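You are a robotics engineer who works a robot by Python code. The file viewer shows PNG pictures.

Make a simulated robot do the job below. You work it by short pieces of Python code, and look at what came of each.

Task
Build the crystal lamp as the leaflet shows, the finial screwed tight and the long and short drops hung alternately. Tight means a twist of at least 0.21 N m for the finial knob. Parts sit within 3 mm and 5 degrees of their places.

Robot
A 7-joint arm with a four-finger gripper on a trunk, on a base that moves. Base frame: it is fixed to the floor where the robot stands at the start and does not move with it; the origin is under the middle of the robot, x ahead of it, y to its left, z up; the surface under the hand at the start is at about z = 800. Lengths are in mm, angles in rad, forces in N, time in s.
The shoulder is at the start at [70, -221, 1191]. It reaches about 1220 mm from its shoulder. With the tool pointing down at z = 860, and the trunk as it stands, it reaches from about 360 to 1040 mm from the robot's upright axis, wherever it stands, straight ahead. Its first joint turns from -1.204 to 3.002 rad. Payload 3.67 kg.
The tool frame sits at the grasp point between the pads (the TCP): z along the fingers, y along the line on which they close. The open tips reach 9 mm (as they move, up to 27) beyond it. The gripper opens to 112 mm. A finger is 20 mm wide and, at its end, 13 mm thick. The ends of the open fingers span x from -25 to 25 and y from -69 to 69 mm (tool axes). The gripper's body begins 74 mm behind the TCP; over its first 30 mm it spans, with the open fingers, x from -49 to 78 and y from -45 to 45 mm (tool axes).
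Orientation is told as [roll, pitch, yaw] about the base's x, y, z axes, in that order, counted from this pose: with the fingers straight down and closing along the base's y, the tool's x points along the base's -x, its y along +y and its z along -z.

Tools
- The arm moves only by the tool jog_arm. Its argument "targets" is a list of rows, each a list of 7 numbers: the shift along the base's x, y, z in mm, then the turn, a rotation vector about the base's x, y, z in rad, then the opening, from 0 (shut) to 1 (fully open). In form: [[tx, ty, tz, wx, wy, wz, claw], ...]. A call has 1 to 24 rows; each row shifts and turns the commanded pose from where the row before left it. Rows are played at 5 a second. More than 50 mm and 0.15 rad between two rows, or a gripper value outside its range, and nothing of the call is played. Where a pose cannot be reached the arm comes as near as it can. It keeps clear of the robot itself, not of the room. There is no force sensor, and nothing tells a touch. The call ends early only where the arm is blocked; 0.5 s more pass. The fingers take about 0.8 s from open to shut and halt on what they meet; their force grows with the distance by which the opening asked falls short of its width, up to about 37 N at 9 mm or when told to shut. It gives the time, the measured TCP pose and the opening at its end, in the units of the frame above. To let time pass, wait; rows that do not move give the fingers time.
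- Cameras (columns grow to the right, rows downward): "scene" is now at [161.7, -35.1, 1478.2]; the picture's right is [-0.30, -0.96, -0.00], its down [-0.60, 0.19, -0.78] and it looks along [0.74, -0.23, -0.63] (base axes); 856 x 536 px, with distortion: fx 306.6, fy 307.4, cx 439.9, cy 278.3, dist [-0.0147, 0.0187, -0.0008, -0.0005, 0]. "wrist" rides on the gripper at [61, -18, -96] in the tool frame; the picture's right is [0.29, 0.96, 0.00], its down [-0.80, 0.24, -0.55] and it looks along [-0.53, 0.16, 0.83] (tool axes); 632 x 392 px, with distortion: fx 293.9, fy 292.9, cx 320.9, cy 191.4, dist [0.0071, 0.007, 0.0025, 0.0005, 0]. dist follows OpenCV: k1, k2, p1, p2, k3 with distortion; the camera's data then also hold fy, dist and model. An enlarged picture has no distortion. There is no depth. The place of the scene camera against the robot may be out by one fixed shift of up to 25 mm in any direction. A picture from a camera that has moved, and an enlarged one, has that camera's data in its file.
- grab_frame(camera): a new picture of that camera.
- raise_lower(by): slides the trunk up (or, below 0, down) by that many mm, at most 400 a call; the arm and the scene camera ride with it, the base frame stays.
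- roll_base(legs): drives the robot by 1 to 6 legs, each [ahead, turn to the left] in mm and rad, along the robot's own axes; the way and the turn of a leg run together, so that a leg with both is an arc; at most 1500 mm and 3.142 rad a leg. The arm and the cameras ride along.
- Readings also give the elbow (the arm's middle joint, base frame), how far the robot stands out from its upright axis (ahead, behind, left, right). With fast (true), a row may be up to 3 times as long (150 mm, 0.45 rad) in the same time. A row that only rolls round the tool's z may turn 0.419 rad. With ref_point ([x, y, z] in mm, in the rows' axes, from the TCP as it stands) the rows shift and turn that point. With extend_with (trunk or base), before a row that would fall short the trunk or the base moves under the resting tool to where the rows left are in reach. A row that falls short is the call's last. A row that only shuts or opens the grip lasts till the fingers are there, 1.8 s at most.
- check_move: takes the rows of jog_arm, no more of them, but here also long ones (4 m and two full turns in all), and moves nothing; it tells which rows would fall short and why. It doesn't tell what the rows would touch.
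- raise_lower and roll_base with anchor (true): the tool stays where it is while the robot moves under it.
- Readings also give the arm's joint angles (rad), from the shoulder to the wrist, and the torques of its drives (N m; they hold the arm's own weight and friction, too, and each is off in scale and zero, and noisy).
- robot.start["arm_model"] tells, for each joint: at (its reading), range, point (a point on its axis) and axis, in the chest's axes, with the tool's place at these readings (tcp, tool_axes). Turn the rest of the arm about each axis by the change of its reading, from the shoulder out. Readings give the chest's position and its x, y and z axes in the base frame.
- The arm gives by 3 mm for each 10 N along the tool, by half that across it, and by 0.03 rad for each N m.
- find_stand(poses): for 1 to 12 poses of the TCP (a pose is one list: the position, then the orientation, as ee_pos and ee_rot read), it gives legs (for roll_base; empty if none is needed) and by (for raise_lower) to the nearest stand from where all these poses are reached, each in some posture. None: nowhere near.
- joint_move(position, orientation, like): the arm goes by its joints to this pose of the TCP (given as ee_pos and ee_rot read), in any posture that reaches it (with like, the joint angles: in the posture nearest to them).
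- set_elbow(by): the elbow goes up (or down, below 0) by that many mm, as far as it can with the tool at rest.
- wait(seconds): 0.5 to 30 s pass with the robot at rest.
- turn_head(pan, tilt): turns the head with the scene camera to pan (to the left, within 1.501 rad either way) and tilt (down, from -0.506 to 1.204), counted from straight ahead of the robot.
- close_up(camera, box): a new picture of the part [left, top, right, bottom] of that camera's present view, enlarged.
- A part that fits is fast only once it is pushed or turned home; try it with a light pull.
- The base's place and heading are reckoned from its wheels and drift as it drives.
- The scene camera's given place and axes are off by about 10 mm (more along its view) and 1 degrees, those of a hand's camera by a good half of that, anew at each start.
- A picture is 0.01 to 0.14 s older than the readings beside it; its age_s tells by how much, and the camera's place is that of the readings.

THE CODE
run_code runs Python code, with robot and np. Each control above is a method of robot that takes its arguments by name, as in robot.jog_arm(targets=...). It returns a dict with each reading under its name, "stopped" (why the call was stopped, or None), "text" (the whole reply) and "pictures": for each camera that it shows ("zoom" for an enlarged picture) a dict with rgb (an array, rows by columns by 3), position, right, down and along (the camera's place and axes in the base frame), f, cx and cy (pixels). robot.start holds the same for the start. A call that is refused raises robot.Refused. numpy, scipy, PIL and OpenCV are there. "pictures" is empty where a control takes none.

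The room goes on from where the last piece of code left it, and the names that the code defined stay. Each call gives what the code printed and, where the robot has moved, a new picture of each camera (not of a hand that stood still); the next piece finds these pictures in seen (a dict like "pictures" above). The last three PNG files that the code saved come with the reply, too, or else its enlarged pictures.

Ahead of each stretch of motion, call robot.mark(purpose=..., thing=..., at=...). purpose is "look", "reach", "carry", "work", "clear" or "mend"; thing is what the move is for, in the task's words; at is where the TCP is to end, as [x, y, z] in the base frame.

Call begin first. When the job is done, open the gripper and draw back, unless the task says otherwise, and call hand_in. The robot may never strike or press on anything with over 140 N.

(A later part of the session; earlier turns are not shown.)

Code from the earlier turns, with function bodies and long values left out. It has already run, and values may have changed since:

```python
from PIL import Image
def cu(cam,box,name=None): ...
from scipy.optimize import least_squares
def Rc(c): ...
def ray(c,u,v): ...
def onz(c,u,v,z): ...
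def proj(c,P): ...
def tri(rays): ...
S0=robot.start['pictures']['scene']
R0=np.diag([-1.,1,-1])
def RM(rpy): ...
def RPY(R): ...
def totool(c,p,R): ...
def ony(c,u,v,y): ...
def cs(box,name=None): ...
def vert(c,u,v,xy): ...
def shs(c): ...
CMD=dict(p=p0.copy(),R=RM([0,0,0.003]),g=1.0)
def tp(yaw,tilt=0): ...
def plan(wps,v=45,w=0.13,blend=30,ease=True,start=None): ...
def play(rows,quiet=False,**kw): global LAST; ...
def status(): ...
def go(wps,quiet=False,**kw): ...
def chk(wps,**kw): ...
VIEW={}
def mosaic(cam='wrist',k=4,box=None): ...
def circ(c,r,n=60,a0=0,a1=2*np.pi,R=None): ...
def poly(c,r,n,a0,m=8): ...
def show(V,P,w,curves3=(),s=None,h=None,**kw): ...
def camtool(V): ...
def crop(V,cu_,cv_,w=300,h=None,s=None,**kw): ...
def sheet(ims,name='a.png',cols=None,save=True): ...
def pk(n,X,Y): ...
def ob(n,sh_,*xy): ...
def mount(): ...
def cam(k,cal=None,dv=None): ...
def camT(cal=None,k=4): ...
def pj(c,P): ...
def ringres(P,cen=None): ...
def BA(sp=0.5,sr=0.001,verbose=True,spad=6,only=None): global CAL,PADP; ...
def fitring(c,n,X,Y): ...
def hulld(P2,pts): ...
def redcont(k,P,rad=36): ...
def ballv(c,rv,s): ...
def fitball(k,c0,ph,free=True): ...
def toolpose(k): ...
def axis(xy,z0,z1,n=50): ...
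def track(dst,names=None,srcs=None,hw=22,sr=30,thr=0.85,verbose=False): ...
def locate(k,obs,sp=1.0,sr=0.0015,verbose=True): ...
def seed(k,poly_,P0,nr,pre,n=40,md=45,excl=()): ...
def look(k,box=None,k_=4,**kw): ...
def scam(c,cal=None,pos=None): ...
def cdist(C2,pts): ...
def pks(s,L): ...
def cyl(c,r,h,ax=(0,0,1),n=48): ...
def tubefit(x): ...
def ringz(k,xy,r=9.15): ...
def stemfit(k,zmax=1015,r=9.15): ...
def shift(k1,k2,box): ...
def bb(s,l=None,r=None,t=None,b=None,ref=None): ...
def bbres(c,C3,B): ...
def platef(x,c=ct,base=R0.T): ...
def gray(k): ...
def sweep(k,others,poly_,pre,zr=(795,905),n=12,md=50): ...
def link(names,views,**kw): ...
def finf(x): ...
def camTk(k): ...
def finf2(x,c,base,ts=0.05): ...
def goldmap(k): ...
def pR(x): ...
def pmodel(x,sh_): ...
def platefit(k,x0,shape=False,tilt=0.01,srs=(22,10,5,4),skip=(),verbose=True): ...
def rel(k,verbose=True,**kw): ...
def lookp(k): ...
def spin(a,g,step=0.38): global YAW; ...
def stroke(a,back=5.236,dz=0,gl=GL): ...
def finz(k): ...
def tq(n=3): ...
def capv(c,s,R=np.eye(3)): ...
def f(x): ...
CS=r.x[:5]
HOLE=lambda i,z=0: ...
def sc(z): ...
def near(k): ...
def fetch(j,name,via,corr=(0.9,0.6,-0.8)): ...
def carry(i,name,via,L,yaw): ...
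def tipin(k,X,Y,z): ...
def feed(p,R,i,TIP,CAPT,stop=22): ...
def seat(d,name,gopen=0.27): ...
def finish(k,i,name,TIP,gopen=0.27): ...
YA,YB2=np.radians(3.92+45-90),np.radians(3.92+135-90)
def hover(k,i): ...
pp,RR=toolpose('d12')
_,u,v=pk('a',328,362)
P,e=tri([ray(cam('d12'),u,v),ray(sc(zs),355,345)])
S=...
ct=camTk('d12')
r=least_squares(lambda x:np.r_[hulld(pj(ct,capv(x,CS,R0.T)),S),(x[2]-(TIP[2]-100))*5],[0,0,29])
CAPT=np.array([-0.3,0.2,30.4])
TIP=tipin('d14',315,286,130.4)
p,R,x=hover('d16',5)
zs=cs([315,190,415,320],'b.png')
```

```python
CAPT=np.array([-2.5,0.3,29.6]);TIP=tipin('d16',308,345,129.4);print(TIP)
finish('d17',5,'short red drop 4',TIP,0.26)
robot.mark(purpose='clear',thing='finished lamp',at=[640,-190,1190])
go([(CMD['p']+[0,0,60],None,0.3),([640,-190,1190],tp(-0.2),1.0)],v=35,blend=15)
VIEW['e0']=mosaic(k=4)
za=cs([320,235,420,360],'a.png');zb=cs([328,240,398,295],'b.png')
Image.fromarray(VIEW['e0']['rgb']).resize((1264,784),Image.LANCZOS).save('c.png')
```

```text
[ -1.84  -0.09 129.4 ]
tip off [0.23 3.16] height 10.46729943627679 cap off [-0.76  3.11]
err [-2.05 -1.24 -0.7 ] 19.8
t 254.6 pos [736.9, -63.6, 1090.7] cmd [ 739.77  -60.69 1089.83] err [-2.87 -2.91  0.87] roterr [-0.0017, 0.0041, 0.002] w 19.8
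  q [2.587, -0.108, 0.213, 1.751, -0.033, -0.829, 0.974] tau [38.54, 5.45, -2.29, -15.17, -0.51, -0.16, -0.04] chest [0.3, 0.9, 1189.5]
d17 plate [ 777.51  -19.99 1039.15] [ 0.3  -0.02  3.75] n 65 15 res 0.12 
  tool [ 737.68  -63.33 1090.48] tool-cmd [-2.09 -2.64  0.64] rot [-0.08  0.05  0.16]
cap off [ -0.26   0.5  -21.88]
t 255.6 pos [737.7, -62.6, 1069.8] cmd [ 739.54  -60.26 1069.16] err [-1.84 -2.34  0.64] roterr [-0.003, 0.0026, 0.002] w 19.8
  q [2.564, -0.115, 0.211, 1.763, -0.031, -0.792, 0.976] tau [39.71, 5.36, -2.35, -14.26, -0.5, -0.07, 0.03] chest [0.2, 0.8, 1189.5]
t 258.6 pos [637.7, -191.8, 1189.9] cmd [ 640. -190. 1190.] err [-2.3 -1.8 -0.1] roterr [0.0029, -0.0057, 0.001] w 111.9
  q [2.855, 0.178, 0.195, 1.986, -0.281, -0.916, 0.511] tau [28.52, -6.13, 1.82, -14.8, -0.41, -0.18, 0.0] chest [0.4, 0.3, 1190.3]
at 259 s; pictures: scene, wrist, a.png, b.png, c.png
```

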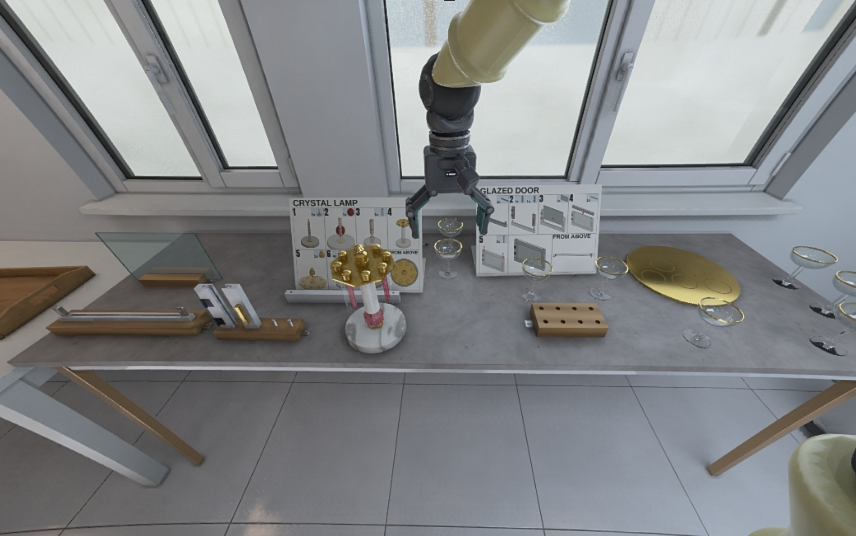

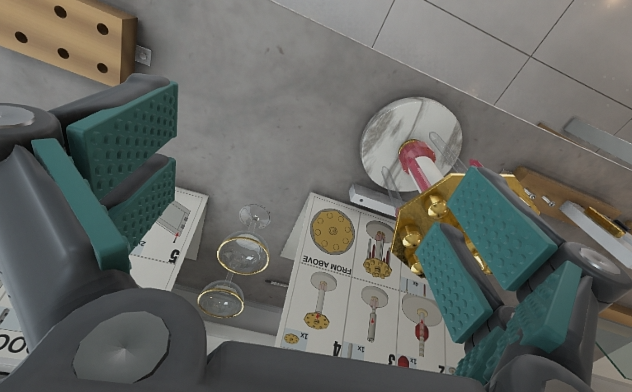

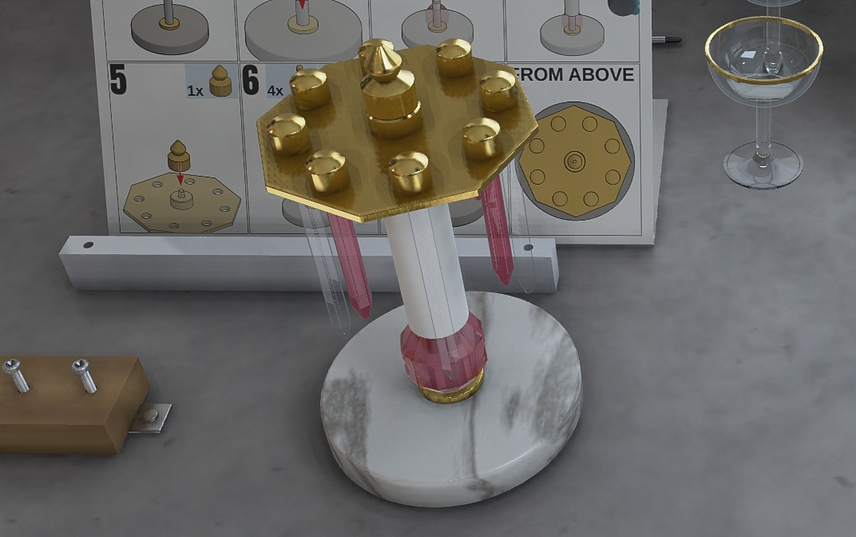

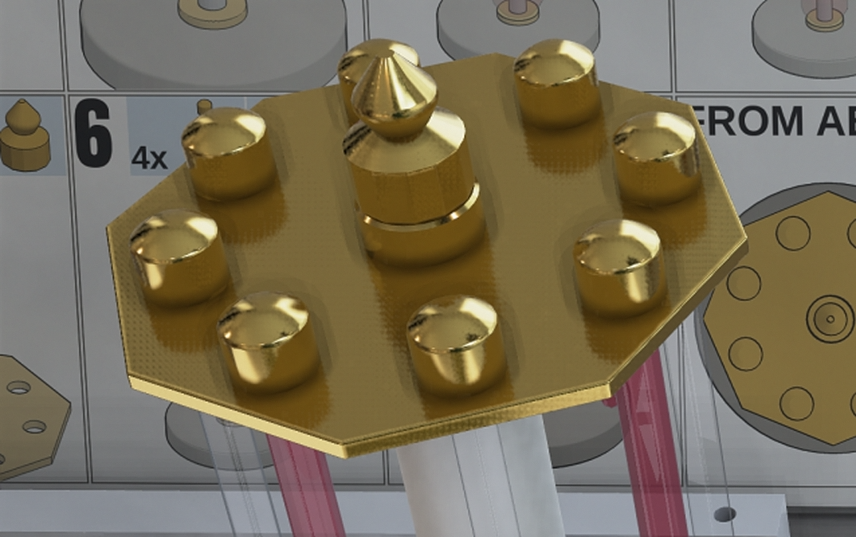

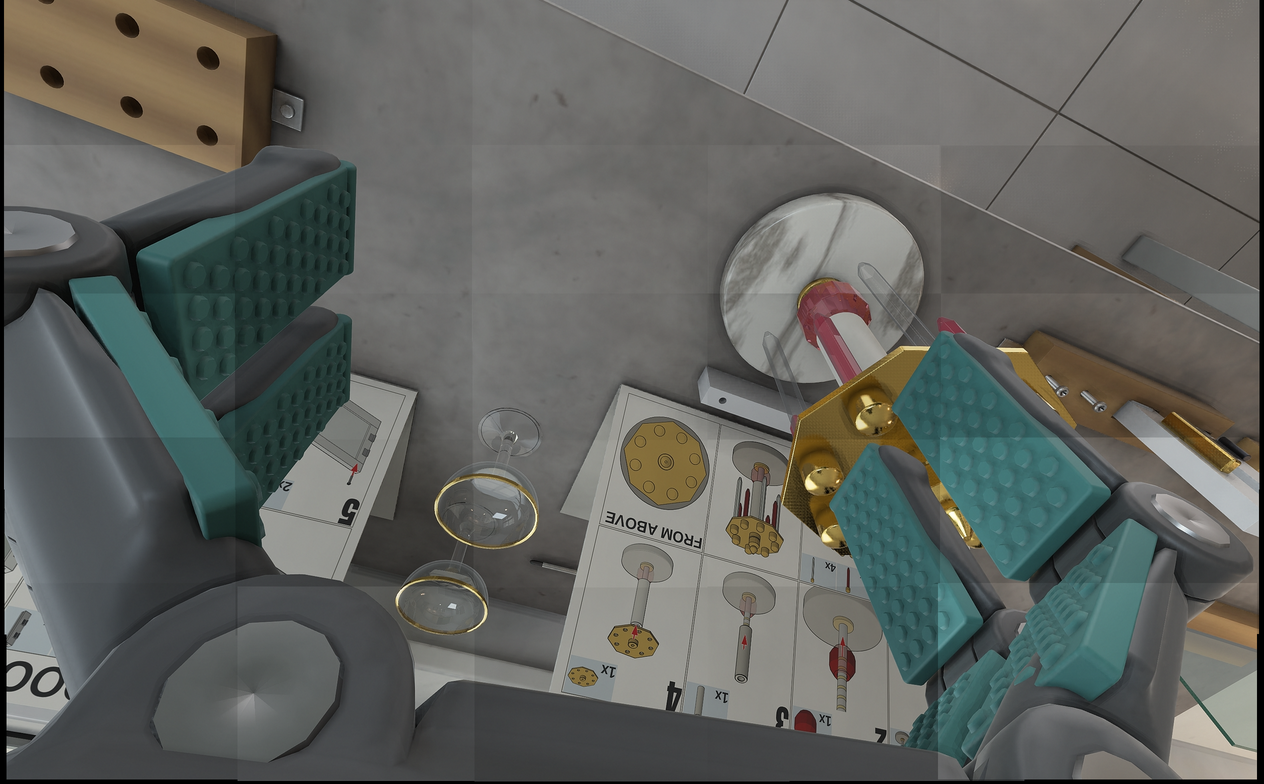

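```python
VIEW['s2']=mosaic('scene',6,(320,235,420,360));c=scam(VIEW['s2'],pos=np.array(VIEW['s2']['position']))
cv=[pj(c,np.vstack([capv(HOLE(i),CS)[::2] for i in range(8)])),pj(c,np.vstack([axis(HOLE(i),1039-(100 if i%2 else 150),1034,25) for i in range(8)]))]
sheet([crop(VIEW['s2'],2200,1730,480,h=600,s=1.7,curves=cv,grid=False)],'a.png')
now=robot.grab_frame(camera='scene')['pictures']['scene']['rgb']
Image.fromarray(np.vstack([S0['rgb'][180:380],now[180:380]])).resize((1500,700),Image.LANCZOS).save('b.png')
```

```text
at 259 s; pictures: a.png, b.png
```

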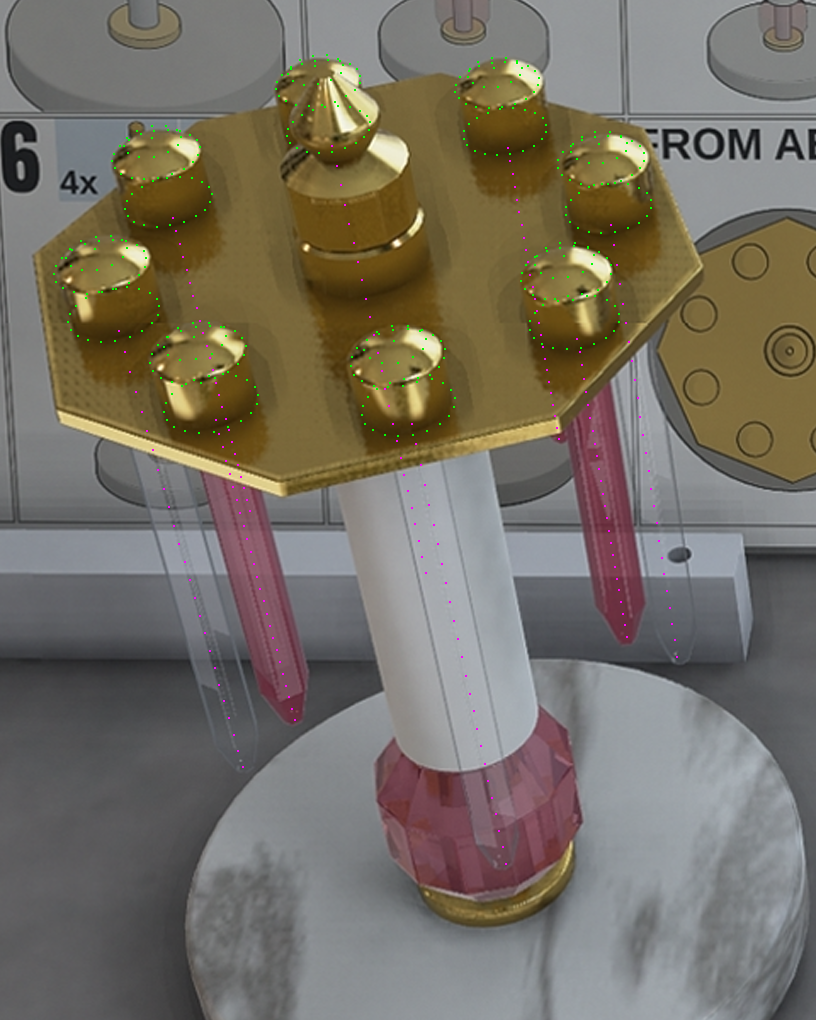

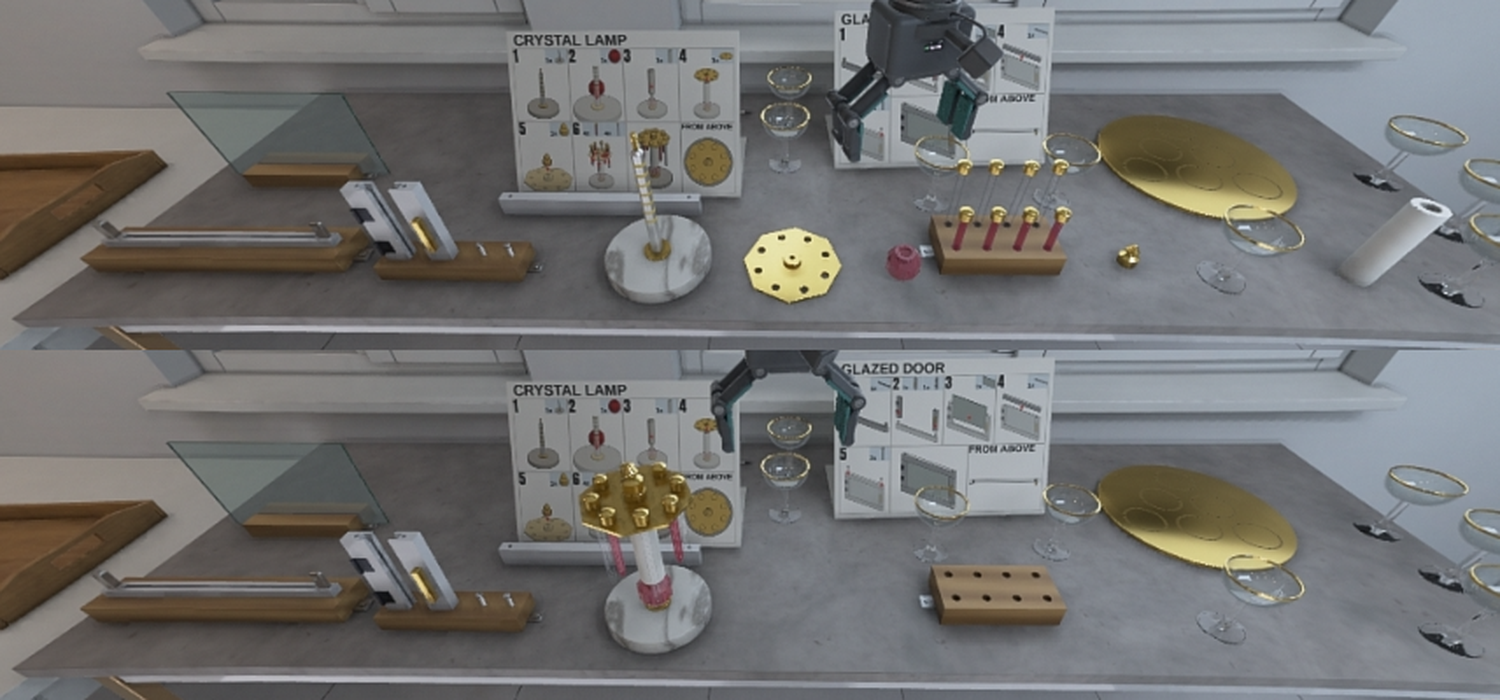

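Request:
hand_in()

```text
Handed in.
```

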